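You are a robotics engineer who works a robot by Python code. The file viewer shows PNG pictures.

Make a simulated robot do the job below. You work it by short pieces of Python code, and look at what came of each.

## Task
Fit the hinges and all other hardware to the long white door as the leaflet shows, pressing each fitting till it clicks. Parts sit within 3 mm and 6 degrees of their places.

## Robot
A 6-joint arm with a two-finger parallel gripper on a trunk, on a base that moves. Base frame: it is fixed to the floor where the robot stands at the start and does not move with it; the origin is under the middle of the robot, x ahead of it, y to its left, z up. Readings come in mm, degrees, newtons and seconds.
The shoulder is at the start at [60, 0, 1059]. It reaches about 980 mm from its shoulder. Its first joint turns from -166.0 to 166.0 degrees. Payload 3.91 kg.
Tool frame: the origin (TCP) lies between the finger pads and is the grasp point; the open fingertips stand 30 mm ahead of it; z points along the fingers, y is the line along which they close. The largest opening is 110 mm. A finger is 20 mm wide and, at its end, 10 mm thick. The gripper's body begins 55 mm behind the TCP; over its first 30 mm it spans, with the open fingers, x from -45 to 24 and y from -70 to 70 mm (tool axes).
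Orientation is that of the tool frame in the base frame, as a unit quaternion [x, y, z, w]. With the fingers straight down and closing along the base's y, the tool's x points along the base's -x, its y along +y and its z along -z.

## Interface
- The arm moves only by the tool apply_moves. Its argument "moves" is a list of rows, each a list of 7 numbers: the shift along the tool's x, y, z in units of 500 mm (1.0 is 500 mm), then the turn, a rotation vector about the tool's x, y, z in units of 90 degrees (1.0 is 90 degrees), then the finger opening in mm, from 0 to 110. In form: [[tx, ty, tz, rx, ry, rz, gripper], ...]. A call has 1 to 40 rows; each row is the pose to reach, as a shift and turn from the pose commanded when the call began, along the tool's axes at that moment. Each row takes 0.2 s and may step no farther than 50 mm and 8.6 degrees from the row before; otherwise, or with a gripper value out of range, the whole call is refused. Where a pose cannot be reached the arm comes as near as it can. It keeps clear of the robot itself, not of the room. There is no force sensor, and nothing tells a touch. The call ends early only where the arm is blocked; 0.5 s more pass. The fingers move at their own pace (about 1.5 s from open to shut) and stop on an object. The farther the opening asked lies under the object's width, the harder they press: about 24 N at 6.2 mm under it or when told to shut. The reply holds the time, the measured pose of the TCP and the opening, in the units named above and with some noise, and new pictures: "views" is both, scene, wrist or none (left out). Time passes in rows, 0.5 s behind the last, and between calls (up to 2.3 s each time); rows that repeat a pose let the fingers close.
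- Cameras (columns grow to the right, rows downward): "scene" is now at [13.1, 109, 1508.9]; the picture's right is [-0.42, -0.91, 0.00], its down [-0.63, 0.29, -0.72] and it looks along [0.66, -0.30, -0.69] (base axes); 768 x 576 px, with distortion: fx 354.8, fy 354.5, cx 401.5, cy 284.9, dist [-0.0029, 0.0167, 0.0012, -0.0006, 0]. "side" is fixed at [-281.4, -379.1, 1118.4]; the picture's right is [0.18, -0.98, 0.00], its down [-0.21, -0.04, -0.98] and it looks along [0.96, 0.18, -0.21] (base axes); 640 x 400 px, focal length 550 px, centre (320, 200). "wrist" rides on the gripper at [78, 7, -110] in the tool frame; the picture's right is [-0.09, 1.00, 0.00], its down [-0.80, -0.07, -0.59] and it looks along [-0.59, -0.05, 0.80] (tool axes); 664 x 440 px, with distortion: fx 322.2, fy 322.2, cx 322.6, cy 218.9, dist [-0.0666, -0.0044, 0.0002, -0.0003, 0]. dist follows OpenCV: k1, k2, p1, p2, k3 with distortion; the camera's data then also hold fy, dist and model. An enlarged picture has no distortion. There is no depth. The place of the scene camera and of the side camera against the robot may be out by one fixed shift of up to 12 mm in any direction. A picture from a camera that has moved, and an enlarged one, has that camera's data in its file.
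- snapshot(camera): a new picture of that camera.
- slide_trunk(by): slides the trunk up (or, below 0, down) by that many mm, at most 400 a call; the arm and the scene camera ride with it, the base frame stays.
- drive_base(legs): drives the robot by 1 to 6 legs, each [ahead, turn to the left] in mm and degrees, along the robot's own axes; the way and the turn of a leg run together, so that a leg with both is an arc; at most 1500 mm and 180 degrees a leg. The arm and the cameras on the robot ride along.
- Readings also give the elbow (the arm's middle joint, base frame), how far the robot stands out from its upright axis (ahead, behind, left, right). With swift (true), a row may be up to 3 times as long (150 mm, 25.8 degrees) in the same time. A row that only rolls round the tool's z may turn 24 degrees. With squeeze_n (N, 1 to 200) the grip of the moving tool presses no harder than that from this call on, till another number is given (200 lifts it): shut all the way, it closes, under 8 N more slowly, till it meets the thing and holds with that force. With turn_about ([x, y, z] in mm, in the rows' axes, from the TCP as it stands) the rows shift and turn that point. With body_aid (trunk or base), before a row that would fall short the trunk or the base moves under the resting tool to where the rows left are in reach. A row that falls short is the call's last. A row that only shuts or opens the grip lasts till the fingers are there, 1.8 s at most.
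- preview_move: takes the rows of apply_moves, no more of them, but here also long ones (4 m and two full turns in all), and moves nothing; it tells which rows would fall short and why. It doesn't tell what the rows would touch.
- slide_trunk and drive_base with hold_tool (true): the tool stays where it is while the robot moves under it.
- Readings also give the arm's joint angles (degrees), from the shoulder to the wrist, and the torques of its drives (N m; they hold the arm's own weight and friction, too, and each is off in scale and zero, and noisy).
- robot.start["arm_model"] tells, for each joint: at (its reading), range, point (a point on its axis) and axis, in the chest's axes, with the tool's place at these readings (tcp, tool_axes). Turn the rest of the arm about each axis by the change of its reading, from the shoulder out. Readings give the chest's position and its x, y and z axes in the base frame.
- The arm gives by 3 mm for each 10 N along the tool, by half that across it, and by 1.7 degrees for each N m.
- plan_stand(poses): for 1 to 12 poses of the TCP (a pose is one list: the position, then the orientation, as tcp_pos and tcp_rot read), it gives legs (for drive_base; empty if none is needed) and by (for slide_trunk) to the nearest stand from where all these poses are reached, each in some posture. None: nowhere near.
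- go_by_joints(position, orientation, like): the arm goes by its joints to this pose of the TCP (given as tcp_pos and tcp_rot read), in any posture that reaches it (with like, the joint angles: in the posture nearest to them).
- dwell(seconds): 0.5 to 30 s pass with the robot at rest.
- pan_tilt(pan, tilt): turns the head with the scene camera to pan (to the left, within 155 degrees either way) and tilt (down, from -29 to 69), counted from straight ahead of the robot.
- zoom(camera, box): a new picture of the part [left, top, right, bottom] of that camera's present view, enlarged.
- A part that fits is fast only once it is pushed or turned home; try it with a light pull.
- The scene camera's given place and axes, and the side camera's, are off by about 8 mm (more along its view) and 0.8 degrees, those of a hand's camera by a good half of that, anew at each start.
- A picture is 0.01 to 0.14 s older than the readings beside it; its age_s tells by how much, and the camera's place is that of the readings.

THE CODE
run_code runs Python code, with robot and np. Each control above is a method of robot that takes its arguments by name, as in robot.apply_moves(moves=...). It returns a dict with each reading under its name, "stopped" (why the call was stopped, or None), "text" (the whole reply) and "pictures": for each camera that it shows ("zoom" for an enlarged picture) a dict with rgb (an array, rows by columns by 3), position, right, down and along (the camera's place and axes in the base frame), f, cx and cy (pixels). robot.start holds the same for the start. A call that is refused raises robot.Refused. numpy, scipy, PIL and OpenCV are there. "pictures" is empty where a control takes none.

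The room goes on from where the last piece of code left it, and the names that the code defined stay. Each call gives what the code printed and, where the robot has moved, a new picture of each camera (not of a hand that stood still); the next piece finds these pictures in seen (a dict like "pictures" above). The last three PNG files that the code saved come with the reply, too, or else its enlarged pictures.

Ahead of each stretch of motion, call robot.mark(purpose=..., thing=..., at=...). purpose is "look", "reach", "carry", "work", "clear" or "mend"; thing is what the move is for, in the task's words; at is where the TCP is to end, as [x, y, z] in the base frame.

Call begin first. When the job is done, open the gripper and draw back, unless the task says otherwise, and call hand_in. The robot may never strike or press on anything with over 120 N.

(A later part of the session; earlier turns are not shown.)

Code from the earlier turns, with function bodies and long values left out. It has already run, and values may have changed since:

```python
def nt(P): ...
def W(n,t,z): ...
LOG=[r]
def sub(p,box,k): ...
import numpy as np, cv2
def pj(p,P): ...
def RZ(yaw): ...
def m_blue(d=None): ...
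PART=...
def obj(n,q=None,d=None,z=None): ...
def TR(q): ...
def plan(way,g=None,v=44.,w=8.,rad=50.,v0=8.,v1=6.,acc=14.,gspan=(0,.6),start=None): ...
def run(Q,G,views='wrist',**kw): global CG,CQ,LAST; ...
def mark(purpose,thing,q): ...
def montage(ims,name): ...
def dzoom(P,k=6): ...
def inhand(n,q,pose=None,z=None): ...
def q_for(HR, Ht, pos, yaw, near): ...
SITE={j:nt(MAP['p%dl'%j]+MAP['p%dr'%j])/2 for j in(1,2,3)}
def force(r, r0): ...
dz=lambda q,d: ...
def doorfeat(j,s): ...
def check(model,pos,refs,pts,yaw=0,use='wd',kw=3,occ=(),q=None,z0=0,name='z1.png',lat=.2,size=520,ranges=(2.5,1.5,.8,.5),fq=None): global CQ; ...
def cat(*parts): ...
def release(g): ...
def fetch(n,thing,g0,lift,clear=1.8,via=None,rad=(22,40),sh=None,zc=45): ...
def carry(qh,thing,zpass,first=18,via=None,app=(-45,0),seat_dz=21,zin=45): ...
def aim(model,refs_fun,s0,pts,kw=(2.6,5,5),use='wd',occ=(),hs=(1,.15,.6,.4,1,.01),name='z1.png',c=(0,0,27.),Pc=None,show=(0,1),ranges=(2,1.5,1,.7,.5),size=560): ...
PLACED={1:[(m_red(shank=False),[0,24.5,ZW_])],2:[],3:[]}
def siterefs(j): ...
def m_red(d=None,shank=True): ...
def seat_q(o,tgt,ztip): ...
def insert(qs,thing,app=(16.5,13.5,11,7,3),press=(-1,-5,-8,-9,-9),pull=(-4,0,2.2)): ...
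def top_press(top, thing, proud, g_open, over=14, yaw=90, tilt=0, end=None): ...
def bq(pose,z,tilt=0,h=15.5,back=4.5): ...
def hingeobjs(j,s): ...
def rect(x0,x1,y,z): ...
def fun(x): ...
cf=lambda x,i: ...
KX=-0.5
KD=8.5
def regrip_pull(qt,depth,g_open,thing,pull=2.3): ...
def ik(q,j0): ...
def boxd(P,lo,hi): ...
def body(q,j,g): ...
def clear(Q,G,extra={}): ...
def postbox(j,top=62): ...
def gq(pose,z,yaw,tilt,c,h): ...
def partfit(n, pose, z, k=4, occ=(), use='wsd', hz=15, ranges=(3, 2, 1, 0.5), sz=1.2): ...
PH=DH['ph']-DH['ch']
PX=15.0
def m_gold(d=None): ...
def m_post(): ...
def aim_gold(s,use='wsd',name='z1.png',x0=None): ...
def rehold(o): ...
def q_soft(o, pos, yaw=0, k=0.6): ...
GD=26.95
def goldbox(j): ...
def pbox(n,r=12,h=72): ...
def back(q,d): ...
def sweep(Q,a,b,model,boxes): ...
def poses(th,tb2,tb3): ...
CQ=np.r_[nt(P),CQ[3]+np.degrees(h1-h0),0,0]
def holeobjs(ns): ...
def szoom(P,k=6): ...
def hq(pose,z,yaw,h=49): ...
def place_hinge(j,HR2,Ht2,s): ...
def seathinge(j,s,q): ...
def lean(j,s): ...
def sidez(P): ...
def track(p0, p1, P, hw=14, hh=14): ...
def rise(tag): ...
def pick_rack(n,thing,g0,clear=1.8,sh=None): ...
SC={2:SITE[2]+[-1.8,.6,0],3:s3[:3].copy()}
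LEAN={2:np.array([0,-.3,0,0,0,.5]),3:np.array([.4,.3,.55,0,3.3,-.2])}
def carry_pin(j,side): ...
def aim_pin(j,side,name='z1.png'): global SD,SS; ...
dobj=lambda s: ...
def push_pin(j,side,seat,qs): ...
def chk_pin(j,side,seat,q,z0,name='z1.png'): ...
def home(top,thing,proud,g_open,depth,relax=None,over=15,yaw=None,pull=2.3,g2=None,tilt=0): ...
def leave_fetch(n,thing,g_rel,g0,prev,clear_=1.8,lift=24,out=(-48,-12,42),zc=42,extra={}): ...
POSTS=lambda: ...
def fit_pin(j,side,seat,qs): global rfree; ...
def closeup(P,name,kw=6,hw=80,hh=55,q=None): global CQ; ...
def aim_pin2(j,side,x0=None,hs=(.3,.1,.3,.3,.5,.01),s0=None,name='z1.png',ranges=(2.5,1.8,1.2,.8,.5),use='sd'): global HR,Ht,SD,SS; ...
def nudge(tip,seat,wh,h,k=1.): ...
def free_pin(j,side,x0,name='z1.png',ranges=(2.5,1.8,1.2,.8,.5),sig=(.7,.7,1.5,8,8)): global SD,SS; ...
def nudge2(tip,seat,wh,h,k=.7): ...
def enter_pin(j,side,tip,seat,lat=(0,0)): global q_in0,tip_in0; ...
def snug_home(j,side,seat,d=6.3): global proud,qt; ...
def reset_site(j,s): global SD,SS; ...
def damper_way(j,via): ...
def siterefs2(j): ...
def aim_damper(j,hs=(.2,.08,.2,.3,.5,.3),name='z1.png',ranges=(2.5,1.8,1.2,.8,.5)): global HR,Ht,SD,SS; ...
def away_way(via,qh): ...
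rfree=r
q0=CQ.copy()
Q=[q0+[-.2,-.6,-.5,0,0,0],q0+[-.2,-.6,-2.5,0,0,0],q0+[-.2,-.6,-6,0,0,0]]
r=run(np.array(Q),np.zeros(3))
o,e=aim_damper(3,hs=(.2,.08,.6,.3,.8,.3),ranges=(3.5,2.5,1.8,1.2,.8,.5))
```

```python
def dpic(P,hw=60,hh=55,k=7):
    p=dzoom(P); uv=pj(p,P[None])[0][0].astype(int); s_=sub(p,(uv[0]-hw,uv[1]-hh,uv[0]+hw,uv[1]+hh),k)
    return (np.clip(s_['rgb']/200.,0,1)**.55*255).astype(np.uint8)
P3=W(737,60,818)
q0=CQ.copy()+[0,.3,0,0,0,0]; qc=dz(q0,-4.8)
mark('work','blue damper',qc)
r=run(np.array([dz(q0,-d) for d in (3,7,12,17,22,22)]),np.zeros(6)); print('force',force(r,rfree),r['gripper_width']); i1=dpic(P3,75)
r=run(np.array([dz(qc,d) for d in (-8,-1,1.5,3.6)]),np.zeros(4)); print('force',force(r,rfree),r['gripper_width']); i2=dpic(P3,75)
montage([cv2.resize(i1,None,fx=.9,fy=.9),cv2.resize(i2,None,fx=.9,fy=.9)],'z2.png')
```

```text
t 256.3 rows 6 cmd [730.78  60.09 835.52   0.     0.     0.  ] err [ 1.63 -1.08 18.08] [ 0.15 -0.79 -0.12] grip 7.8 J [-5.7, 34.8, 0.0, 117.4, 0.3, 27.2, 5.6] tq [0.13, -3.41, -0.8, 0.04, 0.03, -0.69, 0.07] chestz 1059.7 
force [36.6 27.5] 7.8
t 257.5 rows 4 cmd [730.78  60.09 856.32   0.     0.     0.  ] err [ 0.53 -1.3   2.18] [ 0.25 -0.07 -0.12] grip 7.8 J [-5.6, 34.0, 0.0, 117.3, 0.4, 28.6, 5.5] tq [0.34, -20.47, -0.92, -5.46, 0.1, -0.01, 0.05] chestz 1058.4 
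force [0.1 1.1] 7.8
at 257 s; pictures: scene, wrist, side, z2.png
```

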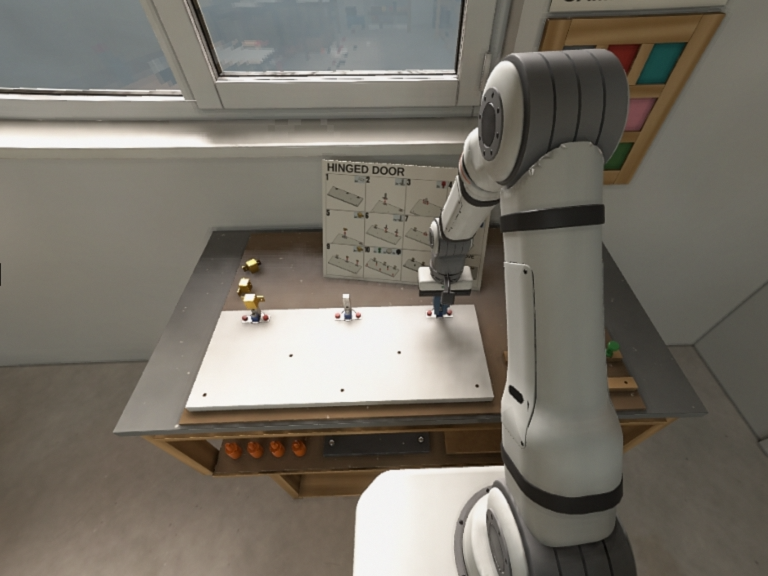

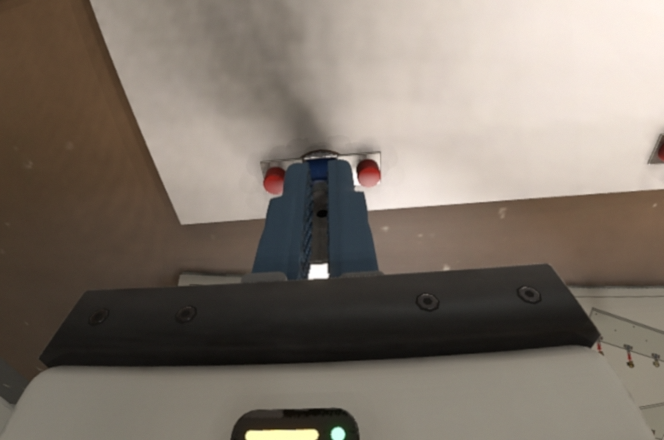

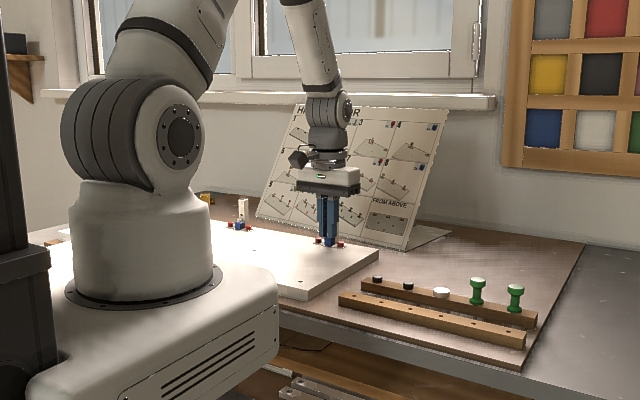

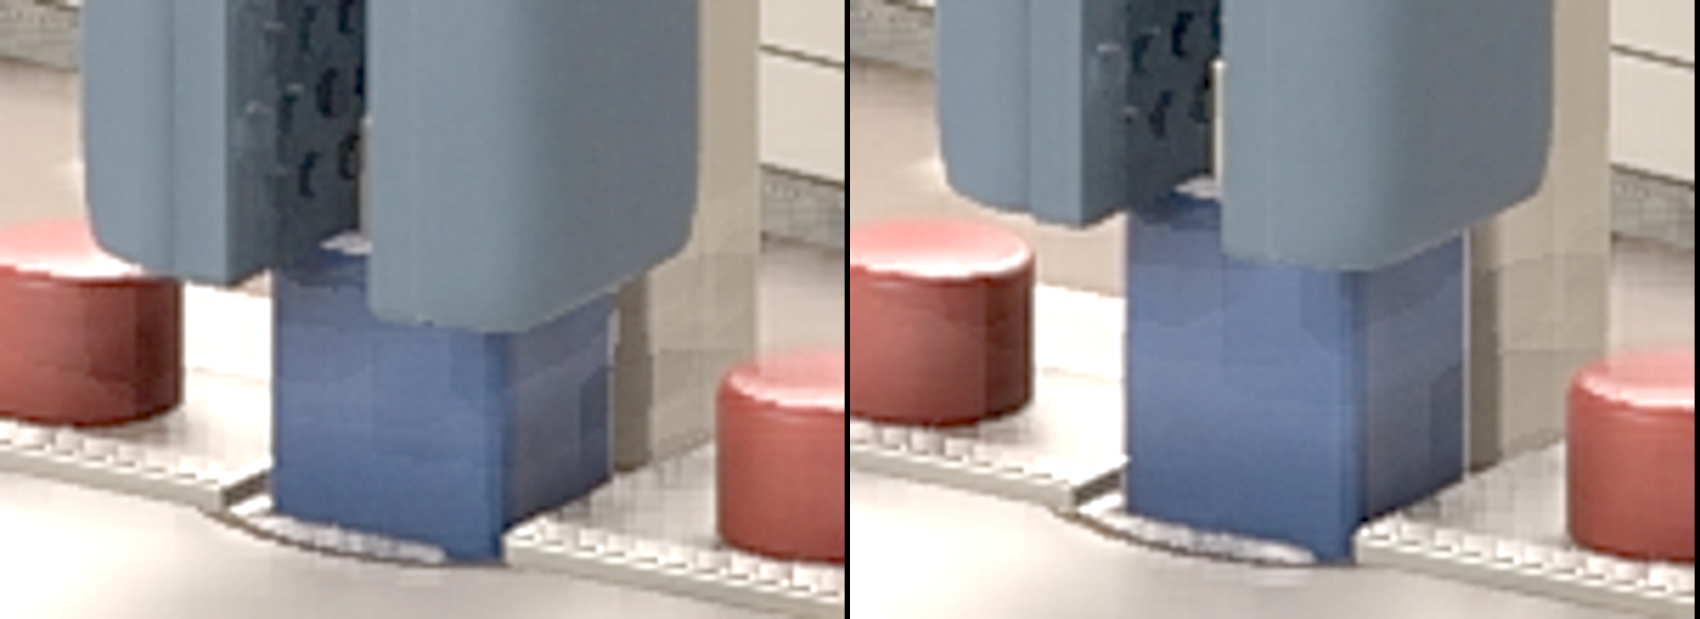

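```python
Ht=np.array([-5.2,0,53.9]); HR=TR(CQ)[1].T@RZ(0)
q0=CQ.copy(); qm=np.array([730.9,60.0,862.6,0,0,0])
mark('mend','blue damper',qm)
Q=[dz(q0,5),dz(q0,14)+[-.5,0,0,0,0,0],dz(q0,26)+[-1.5,0,0,0,0,0],dz(q0,34)+[-1.5,0,0,0,0,0],dz(qm,18)+[-.8,0,0,0,0,0],dz(qm,8),dz(qm,2.5),qm]
r=run(np.array(Q),np.zeros(len(Q))); rfree=r
o,e=aim_damper(3,hs=(.7,.15,.8,.5,1,1),ranges=(3,2,1.5,1,.7,.5))
closeup(W(*SC[3])+[0,0,12],'z2.png',kw=5)
```

```text
t 259.4 rows 8 cmd [730.9  60.  862.6   0.    0.    0. ] err [ 0.76 -2.36  0.6 ] [ 0.23  0.04 -0.12] grip 7.8 J [-5.5, 33.2, 0.0, 117.5, 0.5, 29.2, 5.4] tq [-0.54, -20.95, -1.46, -5.59, 0.01, 0.15, 0.14] chestz 1058.4 
  fit n 1097 median err mm 0.16
in hand [ 0.07 -0.01 -0.17  0.12  0.65  0.3 ] sd [0.21 0.11 0.31 0.36 0.41 0.8 ] 
site [736.85  60.71 806.42] change [ 0.79  0.74 -0.95] sd [0.13 0.05 0.24] rot [-0.    0.06  0.04] cams [-1.45  1.66 -1.1  -2.    1.01 -0.16]
damper bottom rel pocket [-0.92 -1.22  2.39] rot [-0.12  0.65 -0.3 ] Ht [-4.82 -0.09 53.79]
at 259 s; pictures: scene, wrist, side, z1.png, z2.png
```

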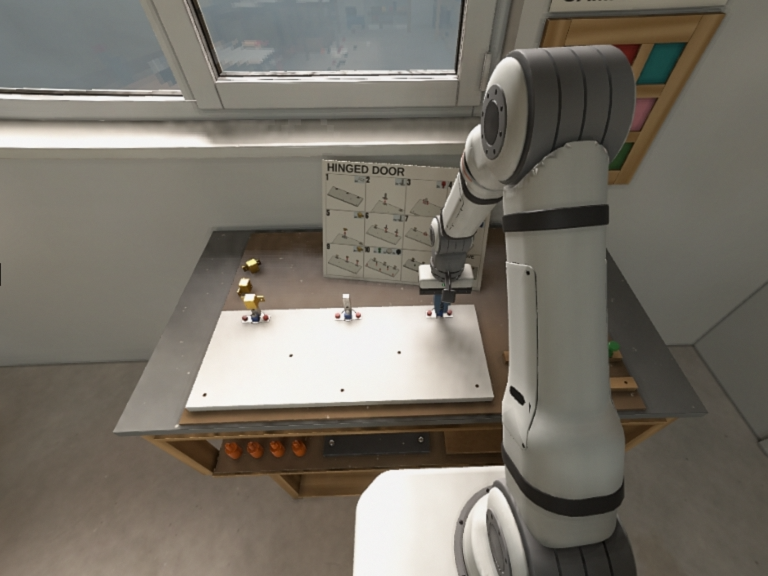

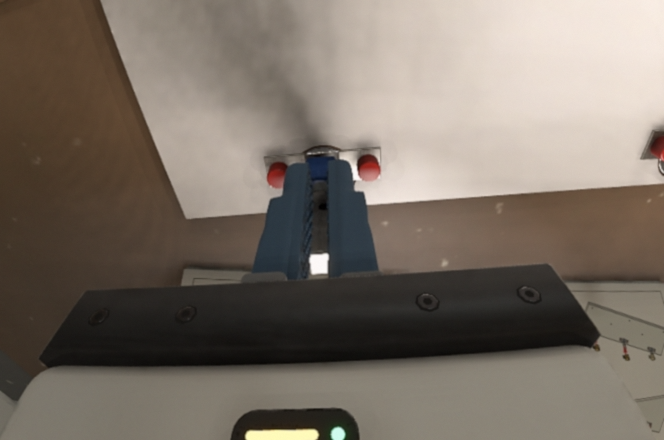

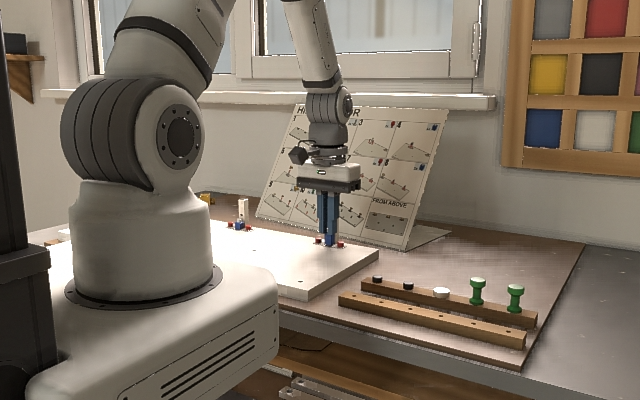

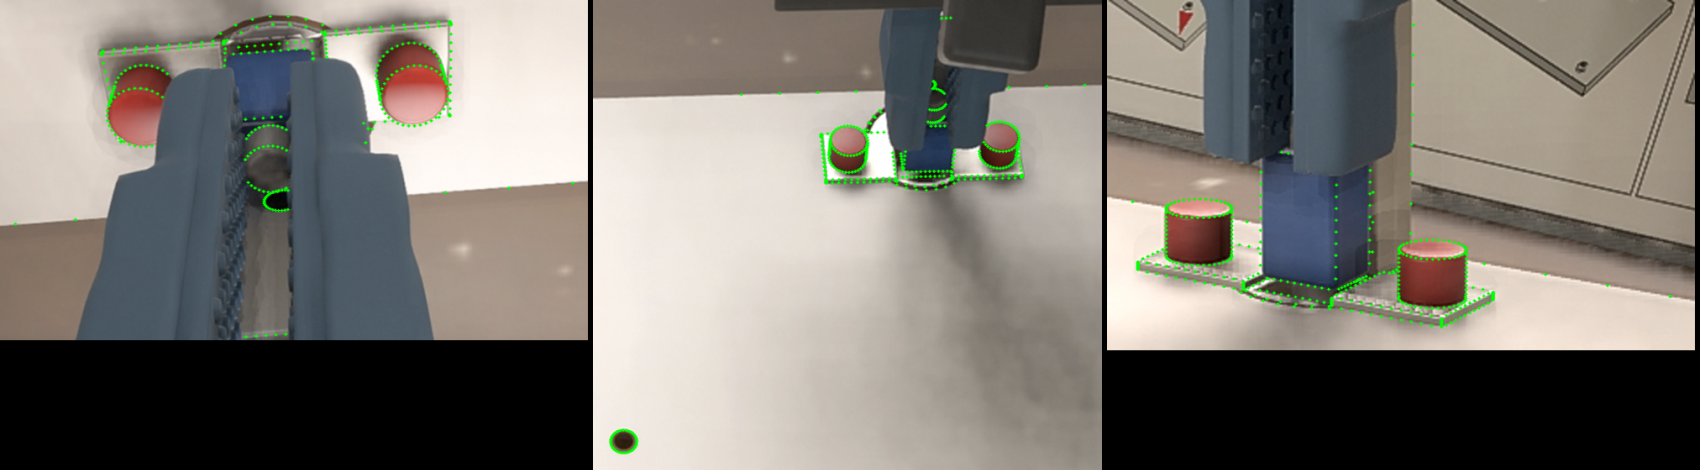

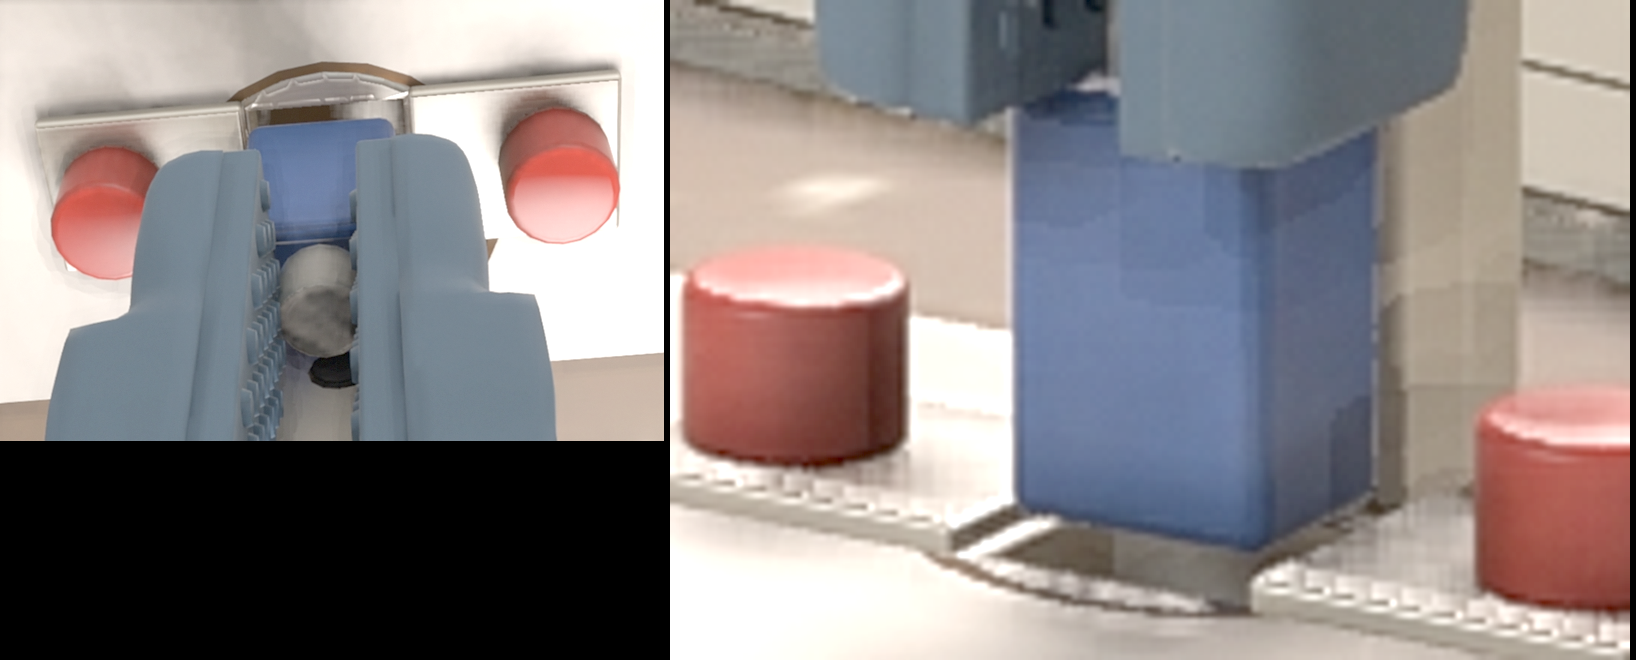

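```python
q=CQ+[.7,.9,-1.3,0,0,0]
r=run(np.array([q]),np.zeros(1)); rfree=r
o,e=aim_damper(3,name='z2.png'); site_free=SC[3].copy()
if abs(e[0])<.9 and abs(e[1])<.55:
    dzz=e[2]+8.5+1.5
    q=CQ+[-e[0]*.5,-e[1]*.5,-dzz,0,0,0]; mark('mend','blue damper',q)
    Q=[np.r_[q[:2],CQ[2]-2.5,q[3:]],np.r_[q[:2],CQ[2]-6,q[3:]],dz(q,2),q]
    r=run(np.array(Q),np.zeros(4)); print('force',force(r,rfree))
    o,e=aim_damper(3,hs=(.2,.08,.3,.3,.5,.3),ranges=(3.5,2.5,1.8,1.2,.8,.5))
    i3=dpic(P3,75); montage([cv2.resize(i1,None,fx=.8,fy=.8),cv2.resize(i3,None,fx=.8,fy=.8)],'z3.png')
```

```text
t 259.9 rows 1 cmd [731.6  60.9 861.3   0.    0.    0. ] err [ 1.21 -1.52  0.7 ] [ 0.23  0.04 -0.12] grip 7.8 J [-5.8, 33.5, 0.0, 117.2, 0.4, 29.2, 5.7] tq [-0.14, -20.93, -0.97, -5.54, 0.16, 0.28, 0.08] chestz 1058.5 
  fit n 1142 median err mm 0.16
in hand [ 0.01 -0.   -0.    0.03  0.04  0.02] sd [0.12 0.07 0.16 0.25 0.31 0.29] 
site [736.99  60.27 805.89] change [ 0.14 -0.44 -0.53] sd [0.11 0.04 0.19] rot [-0.01  0.03  0.01] cams [-1.51  1.   -1.48 -1.65  0.71 -0.77]
damper bottom rel pocket [-0.41  0.1   1.62] rot [-0.15  0.7  -0.32] Ht [-4.79 -0.11 53.79]
t 260.9 rows 4 cmd [731.8   60.85 849.68   0.     0.     0.  ] err [ 0.33 -1.95  3.82] [ 0.23  0.04 -0.12] grip 7.8 J [-5.8, 34.6, 0.0, 117.2, 0.3, 28.1, 5.8] tq [-0.24, -17.35, -1.18, -5.57, 0.27, -0.37, -0.07] chestz 1058.6 
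force [ 7.7 -0.1]
  fit n 890 median err mm 0.15
in hand [ 0.01  0.01 -0.02  0.01  0.11 -0.01] sd [0.14 0.07 0.22 0.29 0.48 0.3 ] 
site [736.91  60.1  804.16] change [-0.08 -0.17 -1.74] sd [0.12 0.04 0.21] rot [-0.03  0.09  0.04] cams [-1.39  1.03 -3.5  -1.79  0.31 -2.58]
damper bottom rel pocket [-0.18  0.22 -8.25] rot [-0.16  0.81 -0.31] Ht [-4.72 -0.11 53.77]
at 261 s; pictures: scene, wrist, side, z2.png, z1.png, z3.png
```

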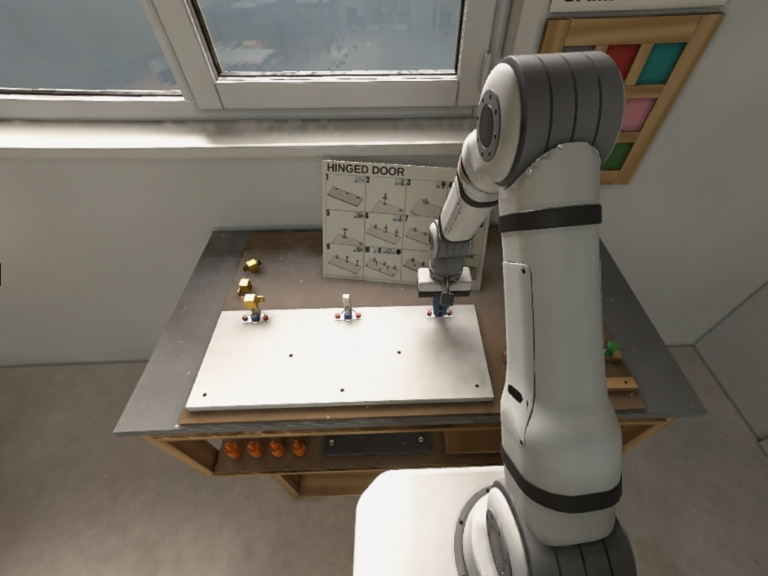

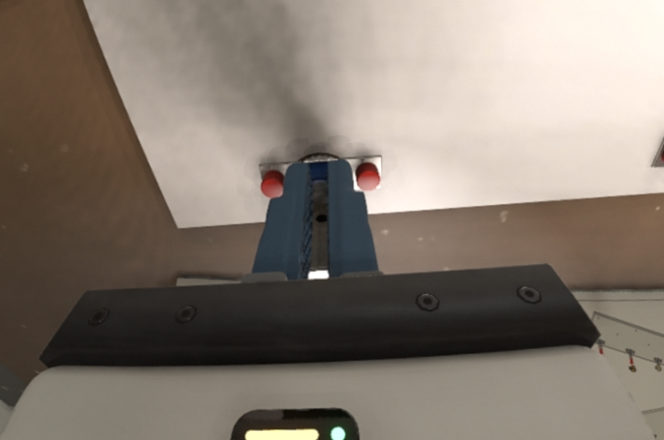

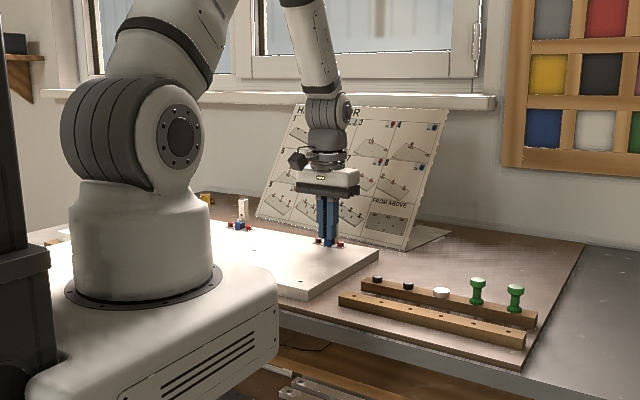

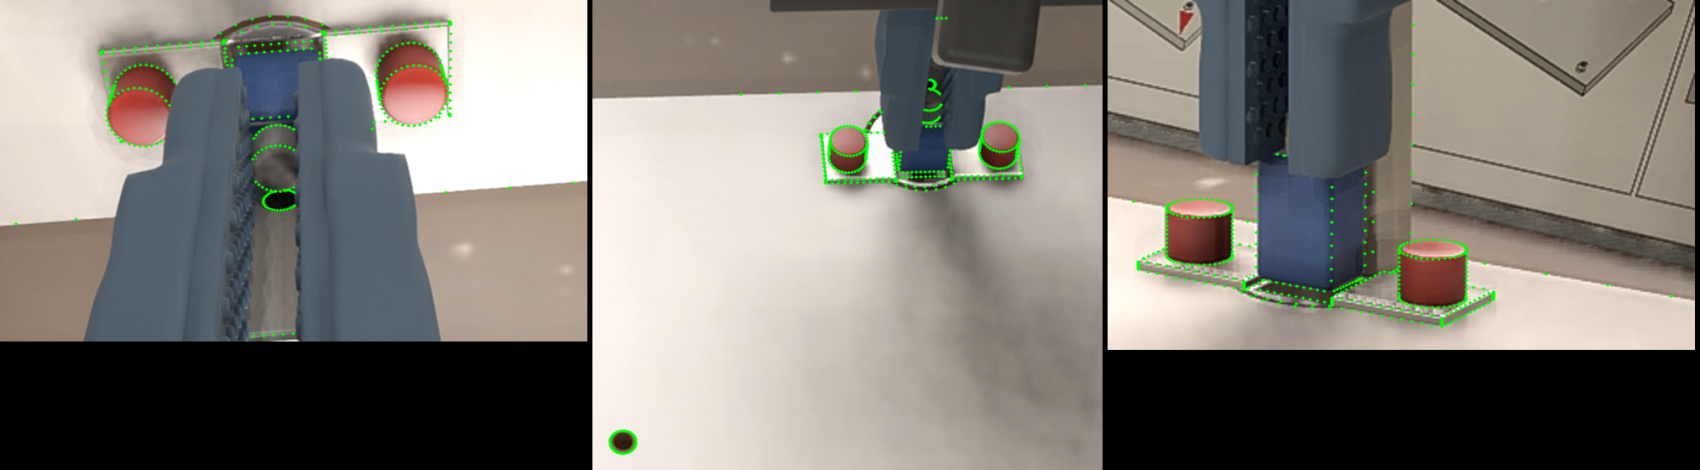

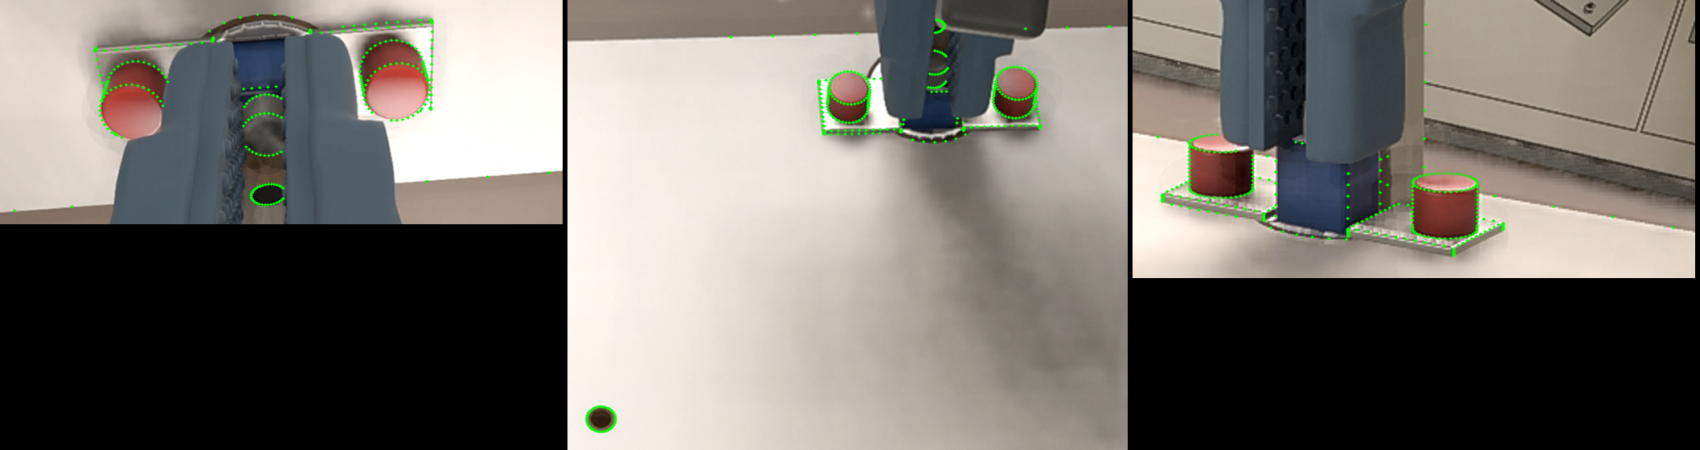

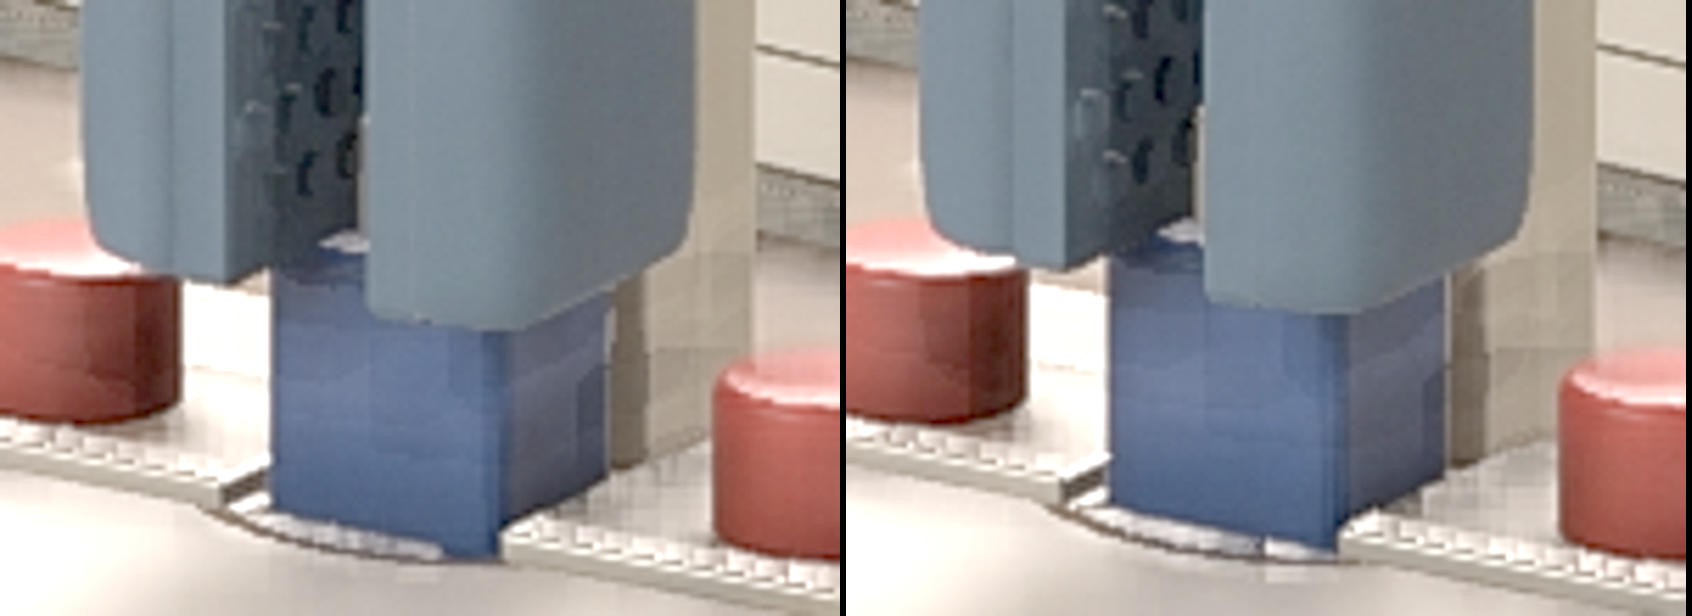

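```python
qc=dz(CQ,1.6)
mark('work','blue damper',qc)
r=run(np.array([dz(CQ,-2.5),dz(CQ,-5)]),np.zeros(2)); print('force',force(r,rfree))
i4=dpic(P3,75); montage([cv2.resize(i,None,fx=.8,fy=.8)[100:600,150:750] for i in (i3,i4,i1)],'z3.png')
```

```text
t 261.5 rows 2 cmd [731.8   60.85 844.68   0.     0.     0.  ] err [ 0.33 -1.95  8.72] [ 0.16 -0.2  -0.12] grip 7.8 J [-5.8, 34.7, 0.0, 117.2, 0.2, 28.0, 5.8] tq [0.44, -12.84, -1.86, -4.22, 0.03, -0.64, 0.01] chestz 1058.8 
force [17.3  6.3]
at 262 s; pictures: scene, wrist, side, z3.png
```

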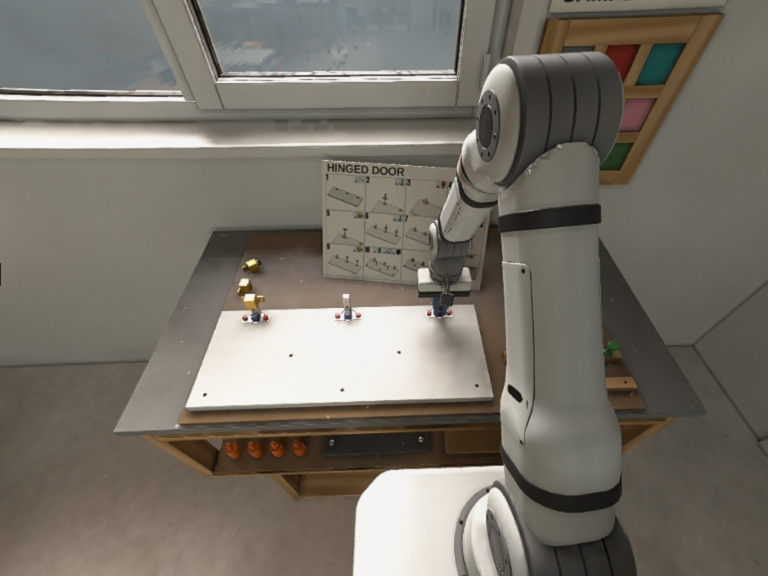

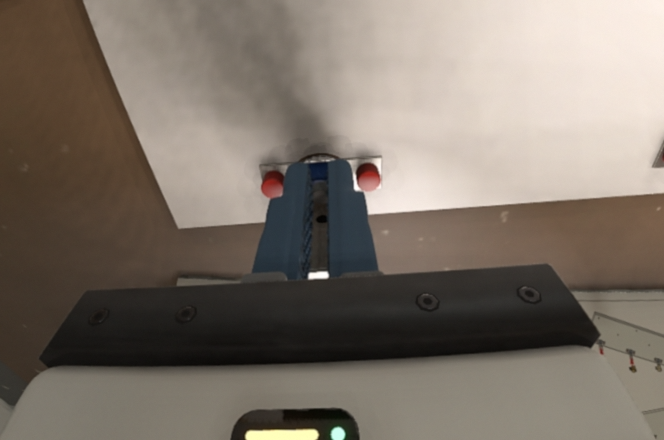

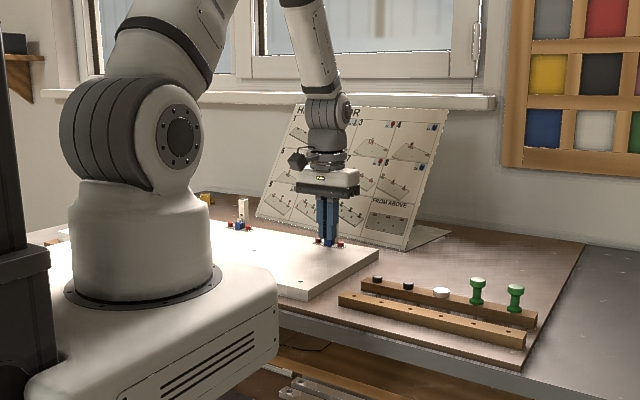

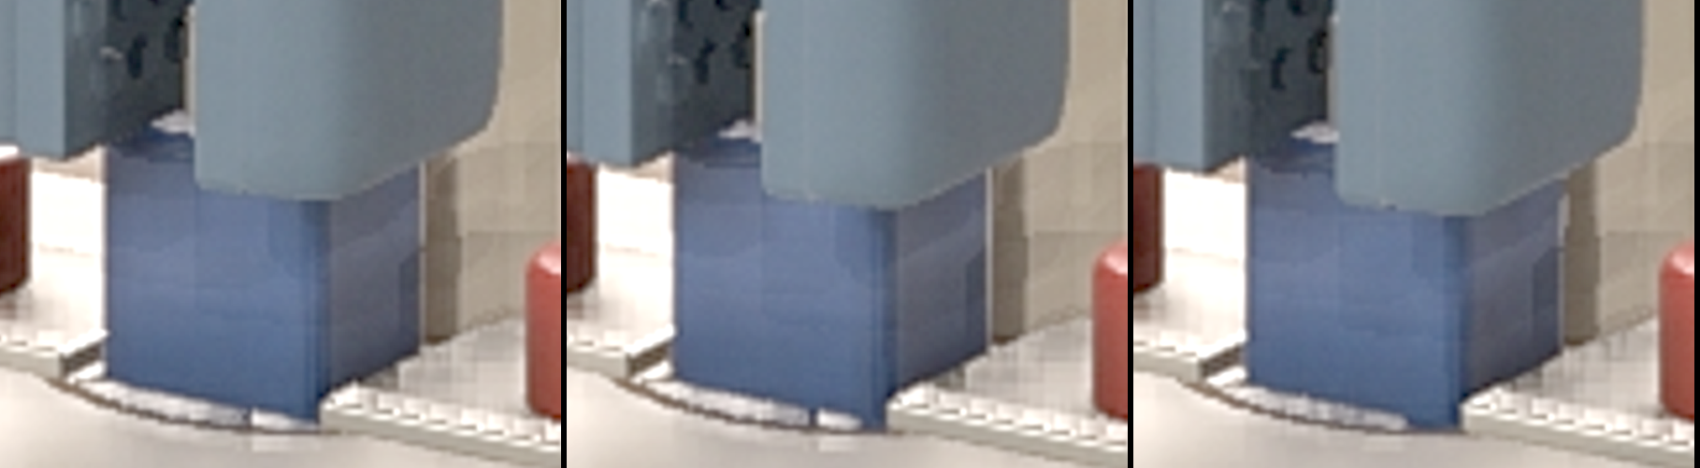

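```python
Q=[dz(qc,-3.5),dz(qc,-1),dz(qc,.5),dz(qc,2),dz(qc,3.3),dz(qc,4.3)]
r=run(np.array(Q),np.zeros(len(Q)),squeeze_n=4); print('force',force(r,rfree),r['gripper_width'])
i5=dpic(P3,75); montage([cv2.resize(i,None,fx=.8,fy=.8)[0:600,150:750] for i in (i4,i5)],'z3.png')
```

```text
t 263.1 rows 6 cmd [731.8   60.85 855.58   0.     0.     0.  ] err [ 0.28 -2.08 -0.48] [ 0.25 -0.07 -0.23] grip 8.3 J [-5.7, 34.3, 0.0, 117.3, 0.4, 28.3, 5.6] tq [-0.45, -23.07, -1.28, -6.71, 0.08, 0.13, 0.04] chestz 1058.5 
force [-4.6 -5.6] 8.3
at 263 s; pictures: scene, wrist, side, z3.png
```

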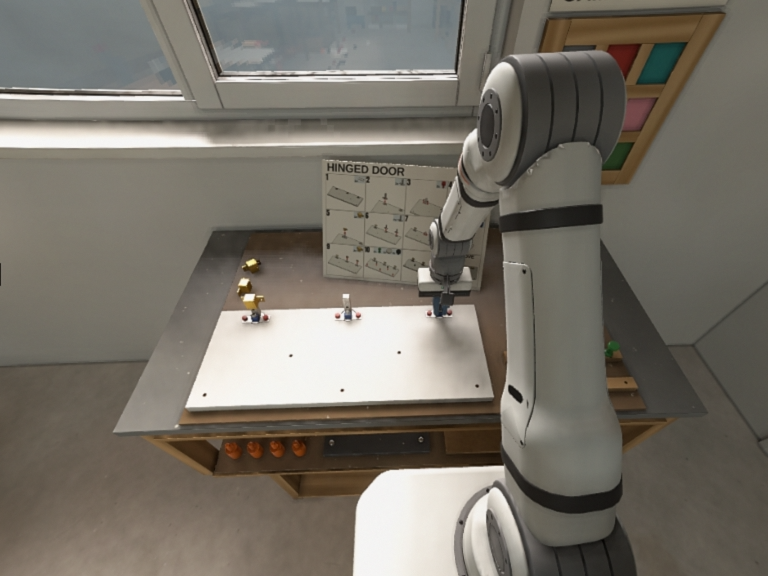

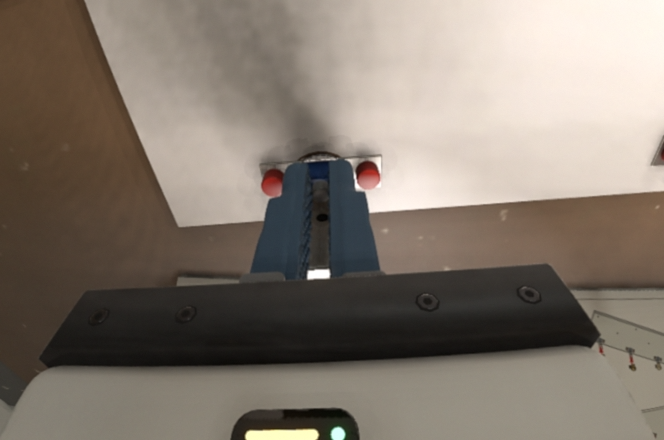

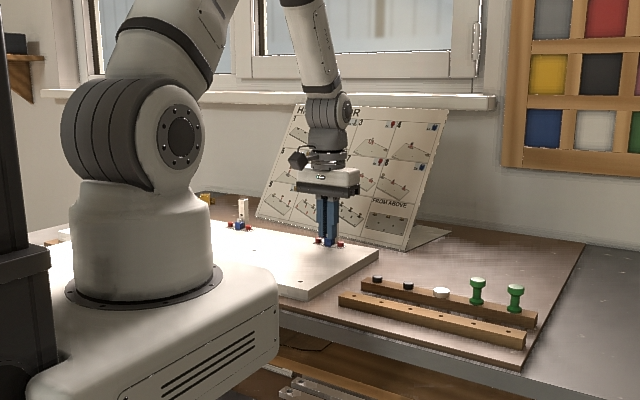

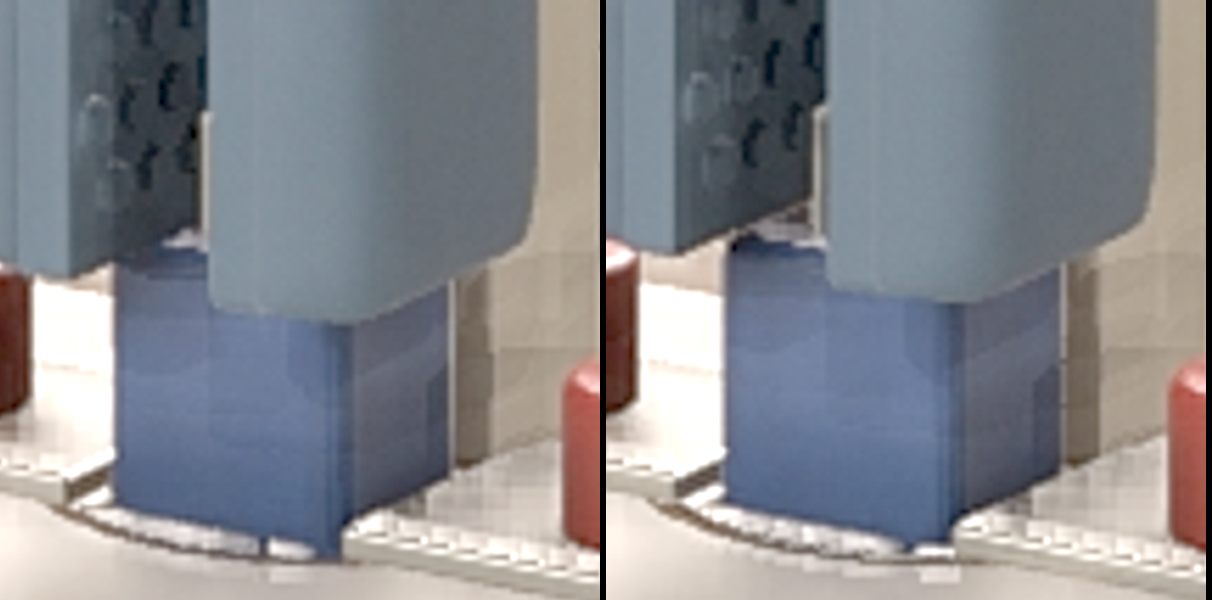

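```python
print(LOG[0].keys())
for i,l in enumerate(LOG):
    try:
        p=nt(np.array(l['tcp_pos']))
        if 700<p[0]<770: print(i,round(l.get('time',l.get('t',0)),1),np.round(p,1),'g',l['gripper_width'],'tq',l['joint torques'][1],l['joint torques'][3])
    except Exception as ex: print(i,ex)
```

```text
dict_keys(['stopped', 'text', 'clock', 'tcp_pos', 'tcp_rot', 'gripper_width', 'joint angles', 'joint torques', 'elbow', 'trunk travel left (down, up)', 'robot x, y, heading', 'stands out', 'chest position', 'chest axes', 'head pan, tilt', 'pictures'])
2 0 [728.2 369.8 975.3] g 44.0 tq -19.74 -6.98
5 0 [752.4 492.3 885.8] g 13.7 tq -24.39 -7.46
6 0 [752.8 490.  865.9] g 13.7 tq -20.72 -5.26
7 0 [752.5 491.6 867.1] g 13.7 tq -25.05 -6.38
8 0 [753.1 490.9 869.4] g 13.7 tq -23.94 -6.5
9 0 [753.8 491.2 861.4] g 13.8 tq -15.3 -3.16
10 0 [753.1 491.4 863.7] g 13.7 tq -24.92 -6.69
11 0 [753.  497.8 899.8] g 0.3 tq -3.09 2.55
12 0 [753.4 498.8 887.4] g 12.9 tq -26.17 -7.99
13 0 [751.6 499.3 884.3] g 24.2 tq -25.3 -7.19
16 0 [736.8 523.3 862.1] g 10.7 tq -26.42 -7.08
17 0 [737.6 522.7 839.8] g 10.9 tq -18.37 -2.97
18 0 [737.8 522.7 839.8] g 10.9 tq -28.25 -7.43
19 0 [738.5 520.8 843.7] g 21.9 tq -25.69 -7.58
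21 0 [739.1 473.9 861. ] g 10.8 tq -25.22 -6.63
22 0 [738.9 473.9 840. ] g 10.6 tq -29.31 -8.42
23 0 [739.1 473.6 848.5] g 0.1 tq -6.95 0.36
26 0 [732.1 498.7 861.1] g 15.2 tq -25.5 -7.25
27 0 [731.4 498.8 849.5] g 21.9 tq -24.9 -7.14
28 0 [733.2 498.4 868.8] g 21.9 tq -24.23 -7.24
29 0 [731.3 498.5 860.4] g 0.1 tq -8.75 -0.65
30 0 [733.8 498.3 854.2] g 7.2 tq -28.19 -8.13
31 0 [732.4 497.9 857. ] g 16.3 tq -25.07 -6.93
34 0 [760.1 498.2 920.4] g 22.0 tq -28.23 -8.44
35 0 [762.8 498.  911.4] g 22.0 tq -28.9 -8.26
36 0 [763.  498.6 887.7] g 22.0 tq -16.96 -2.87
37 0 [763.2 498.7 887.7] g 22.0 tq -32.29 -10.12
38 0 [763.4 498.9 892.5] g 34.1 tq -28.03 -7.76
39 0 [700.7  47.8 964. ] g 34.1 tq -17.28 -7.15
43 0 [754.  279.6 898.4] g 13.2 tq -23.82 -6.74
44 0 [753.  277.8 876.2] g 13.2 tq -16.14 -2.87
45 0 [752.1 277.8 876.2] g 34.3 tq -23.63 -7.12
47 0 [751.1  57.6 897.6] g 13.4 tq -21.1 -6.92
48 0 [752.3  60.7 875. ] g 13.4 tq -14.44 -2.84
49 0 [752.4  60.7 875.1] g 13.4 tq -22.1 -5.86
50 0 [751.6  61.5 877. ] g 13.4 tq -22.48 -6.63
51 0 [752.7  60.6 877.9] g 13.4 tq -21.48 -6.97
52 0 [752.   61.9 874.7] g 34.0 tq -21.39 -5.69
53 0 [751.9  60.3 899.8] g 13.1 tq -20.72 -6.46
54 0 [753.6  60.8 875. ] g 13.1 tq -13.79 -2.83
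55 0 [751.3  59.6 874.2] g 34.3 tq -20.8 -6.33
58 0 [736.  253.7 861.3] g 10.6 tq -23.42 -6.29
59 0 [738.5 253.7 840.6] g 11.1 tq -16.73 -4.75
60 0 [738.2 255.3 847.8] g 0.1 tq -6.37 -0.52
61 0 [738.7 254.1 840.4] g 10.5 tq -26.45 -8.13
62 0 [739.5 254.6 844.1] g 19.9 tq -23.17 -6.2
64 0 [738.9 303.6 859.1] g 10.7 tq -24.46 -6.94
65 0 [740.5 303.5 851.3] g 11.2 tq -15.49 -3.11
66 0 [740.3 304.3 840.1] g 11.1 tq -16.3 -3.46
67 0 [739.1 304.1 846.7] g 10.8 tq -24.11 -7.03
68 0 [736.9 304.  842.5] g 10.8 tq -23.97 -6.54
69 0 [739.5 303.8 840.3] g 10.8 tq -22.89 -5.94
70 0 [739.4 303.8 840.3] g 10.8 tq -21.3 -4.43
71 0 [738.8 303.9 839.4] g 19.2 tq -24.15 -5.65
72 0 [738.4 302.1 838.5] g 19.0 tq -24.03 -5.21
73 0 [738.9 304.4 850.9] g 14.9 tq -24.15 -7.27
74 0 [738.5 302.  850.6] g 12.1 tq -24.2 -5.79
75 0 [737.5 298.9 850.1] g 12.1 tq -23.82 -6.88
76 0 [739.5 300.9 848.9] g 11.6 tq -22.63 -7.28
77 0 [738.5 301.1 846.2] g 11.5 tq -22.22 -6.36
78 0 [737.7 301.5 843.4] g 11.3 tq -20.07 -5.02
79 0 [737.4 304.6 848.9] g 0.0 tq -6.09 0.2
80 0 [737.9 302.9 841.5] g 11.2 tq -27.12 -7.63
81 0 [738.4 304.  845. ] g 18.1 tq -23.86 -6.44
83 0 [737.3  34.  860. ] g 10.9 tq -20.68 -5.67
84 0 [738.3  33.6 856.7] g 10.9 tq -21.01 -6.23
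85 0 [738.   34.4 849.4] g 10.9 tq -18.37 -4.86
86 0 [738.9  34.6 845.3] g 10.9 tq -15.19 -3.81
87 0 [738.1  34.3 848.4] g 0.1 tq -4.63 -0.06
88 0 [737.5  34.6 841.2] g 10.5 tq -25.41 -7.02
89 0 [738.9  34.3 844.1] g 17.8 tq -20.2 -5.76
91 0 [738.2  82.6 861.2] g 11.1 tq -21.8 -5.64
92 0 [738.3  82.8 855.7] g 11.1 tq -21.77 -6.2
93 0 [738.7  82.5 849. ] g 11.1 tq -20.14 -5.07
94 0 [737.3  82.5 845.8] g 11.1 tq -17.29 -4.11
95 0 [738.1  82.7 849. ] g 0.0 tq -4.79 -0.91
96 0 [738.3  82.1 841.1] g 10.4 tq -25.77 -7.15
97 0 [739.   81.1 844.5] g 17.7 tq -21.48 -5.53
100 0 [731.1 279.2 863.7] g 14.9 tq -23.5 -6.52
101 0 [733.6 278.6 857. ] g 14.9 tq -23.77 -5.93
102 0 [731.8 278.4 849.2] g 14.9 tq -22.94 -6.02
103 0 [732.  278.4 860.4] g 0.1 tq -6.62 -0.76
104 0 [733.5 278.6 854.9] g 7.4 tq -25.76 -7.02
105 0 [733.2 277.7 856. ] g 15.4 tq -22.84 -6.31
108 0 [730.4  57.5 862.1] g 15.1 tq -20.61 -5.11
109 0 [730.8  59.1 856.7] g 15.1 tq -19.97 -5.48
110 0 [730.6  59.  854.9] g 15.1 tq -20.43 -4.85
111 0 [731.1  59.4 849. ] g 15.1 tq -20.37 -5.44
112 0 [732.8  59.6 861.1] g 0.0 tq -4.03 0.4
113 0 [732.6  58.6 857.2] g 7.8 tq -20.38 -5.42
114 0 [732.2  59.8 859.9] g 7.8 tq -20.9 -5.57
115 0 [732.7  58.1 865.7] g 7.8 tq -21.01 -5.39
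116 0 [732.4  58.3 865.4] g 7.8 tq -20.51 -5.69
117 0 [731.7  58.5 858.7] g 7.8 tq -21.62 -5.89
118 0 [732.4  59.  853.6] g 7.8 tq -3.41 0.04
119 0 [731.3  58.8 858.5] g 7.8 tq -20.47 -5.46
120 0 [731.7  57.6 863.2] g 7.8 tq -20.95 -5.59
121 0 [732.8  59.4 862. ] g 7.8 tq -20.93 -5.54
122 0 [732.1  58.9 853.5] g 7.8 tq -17.35 -5.57
123 0 [732.1  58.9 853.4] g 7.8 tq -12.84 -4.22
124 0 [732.1  58.8 855.1] g 8.3 tq -23.07 -6.71
at 263 s; pictures: none, as the robot has not moved
```

```python
PLACED[3].append((m_blue(),[KX+LEAN[3][0],LEAN[3][1],-KD]))
def OBST(js=(1,)): 
    d=POSTS(); d.update({'g%d'%j:goldbox(j) for j in js}); return d
g2=np.array(PART['g2'],float); g1=np.array(PART['g1'],float); zg=790.5
for tl in (18,21,24):
    qg=gq(g2,zg,g2[2],tl,-2,18); qh=back(qg,26)
    way=[CQ+[-6,0,10,0,0,0],CQ+[-42,22,40,0,0,0],np.array([700,330,930,15,tl*.5,0]),np.array([800,490,935,30,tl,0]),back(qh,40),qh]
    Q,G=plan(way+[qg],36,rad=[6,40,90,60,25,5],v1=4,acc=12); print(tl,qg); J=clear(Q,G,OBST()); print(J[-1])
    HRx,Htx=inhand('g2',qg,g2,zg); qp=q_for(HRx,Htx,SITE[2]+[PX,0,PH-GD],0,[0,tl,0]); print('place',qp,ik(qp,np.array([-30,40,0,100,-20,20,30.])))
print(robot.start['arm_model'] if False else [ (j['range']) for j in robot.start['arm_model']['joints']] if isinstance(robot.start['arm_model'],dict) and 'joints' in robot.start['arm_model'] else '')
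```

```text
18 [913.26 546.61 837.03  36.84  18.     0.  ]
row 17 ik error 0.697194789874402
18 rows {'leaf': (104, 'finger', 0), 'sill': (131, 'hand', 14), 'wall': (129, 'hand', 17), 'door': (-1, 'finger', 17), 'p1': (34, 'finger', 11), 'p2': (33, 'finger', 7), 'p3': (14, 'finger', 0), 'g1': (31, 'finger', 11)} 
Jmin [-42.21  25.85   0.    11.23  -7.18  29.19   3.29] Jmax [ -6.13  86.59   0.   123.16   0.01  63.95  25.95] max step [ 5.58  9.78  0.   17.27  1.96  7.36  5.29]
[-39.73  86.59   0.    11.23  -1.01  63.95   3.29]
place [741.85 279.76 888.04   0.    18.     0.  ] (array([-32.95,  33.81,   0.  , 112.54, -28.41,  20.74,  58.58]), np.float64(1.1959496638044573e-13))
21 [912.08 545.72 836.51  36.84  21.     0.  ]
18 rows {'leaf': (104, 'finger', 0), 'sill': (139, 'hand', 14), 'wall': (133, 'hand', 17), 'door': (-1, 'finger', 17), 'p1': (34, 'finger', 11), 'p2': (33, 'finger', 7), 'p3': (14, 'finger', 0), 'g1': (31, 'finger', 11)} 
Jmin [-42.42  25.74   0.    29.38  -9.16  29.18   3.69] Jmax [ -6.12  78.19   0.   123.24   0.01  51.47  27.68] max step [ 5.59  8.5   0.   14.43  2.62  5.77  6.02]
[-39.78  78.19   0.    29.38  -1.38  51.47   3.69]
place [740.37 279.76 887.51   0.    21.     0.  ] (array([-33.71,  33.39,   0.  , 114.42, -39.09,  18.43,  69.63]), np.float64(1.7053025658242404e-13))
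24 [910.92 544.85 835.91  36.84  24.     0.  ]
18 rows {'leaf': (103, 'finger', 0), 'sill': (146, 'hand', 15), 'wall': (136, 'hand', 17), 'door': (-1, 'finger', 17), 'p1': (34, 'finger', 11), 'p2': (32, 'finger', 7), 'p3': (14, 'finger', 0), 'g1': (31, 'cam', 17)} 
Jmin [-42.62  25.62   0.    37.89 -11.65  28.55   4.12] Jmax [ -6.12  74.5    0.   123.31   0.01  43.66  29.67] max step [ 5.6   7.71  0.   12.6   3.48  4.68  6.95]
[-39.83  74.5    0.    37.89  -1.8   43.66   4.12]
place [738.92 279.76 886.91   0.    24.     0.  ] (array([-34.48,  33.1 ,   0.  , 116.23, -52.36,  16.94,  83.32]), np.float64(1.152337267292048e-13))
at 263 s; pictures: none, as the robot has not moved
```

```python
tl=22
qg=gq(g2,zg,g2[2],tl,-2,18); qh=back(qg,24)
way=[CQ+[-6,0,10,0,0,0],CQ+[-42,22,40,0,0,0],np.array([700,330,930,15,tl*.5,0]),np.array([800,490,935,30,tl,0]),back(qh,40),qh]
Q,G=plan(way,37,rad=[6,40,90,60,25],v1=4,acc=12); J=clear(Q,G,OBST())
mark('clear','blue damper',way[1]); r=run(np.array([CQ]),np.array([16.]),views='none',squeeze_n=200)
i6=dpic(P3,75); montage([cv2.resize(i,None,fx=.8,fy=.8)[0:600,150:750] for i in (i4,i6)],'z3.png')
mark('reach','gold plate',qg)
r=run(Q,G)
pose,zg2=partfit('g2',g2,zg,k=3.5,occ=[obj('g1',g1,None,zg)],use='ws',sz=1.5)
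```

```text
18 rows {'leaf': (103, 'finger', 0), 'sill': (140, 'hand', 15), 'wall': (141, 'hand', 17), 'door': (21, 'finger', 17), 'p1': (33, 'finger', 11), 'p2': (33, 'finger', 7), 'p3': (14, 'finger', 0), 'g1': (30, 'finger', 11)} 
Jmin [-42.46  25.69   0.    39.27  -9.96  29.16   3.94] Jmax [ -6.1   71.9    0.   123.22   0.01  46.87  28.31] max step [ 5.42  7.11  0.   12.05  2.6   4.66  5.87]
t 263.6 rows 1 cmd [731.8   60.85 855.58   0.     0.     0.  ] err [ 0.74 -1.89  0.72] [ 0.25 -0.07 -0.23] grip 16.2 J [-5.7, 34.3, 0.0, 117.2, 0.4, 28.5, 5.7] tq [-0.04, -21.27, -1.42, -5.09, 0.16, 0.09, 0.06] chestz 1058.6 
t 267.7 rows 18 cmd [904.49 540.04 858.57  36.84  22.     0.  ] err [ 0.69 -1.49  1.93] [ 0.33  0.07 -0.23] grip 37.0 J [-39.7, 71.4, 0.0, 40.0, -1.2, 46.5, 3.8] tq [0.27, -31.95, -1.11, -8.72, -0.04, -0.38, 0.06] chestz 1058.6 
  fit n 227 median err mm 0.13
g2 [920.66 553.69  36.82 787.08] change [-1.63  0.32 -0.02 -3.42] sd [0.27 0.17 0.23 0.3 ] fixed cams [-2.12  0.66 -1.83]
at 268 s; pictures: scene, wrist, side, z3.png, z1.png
```

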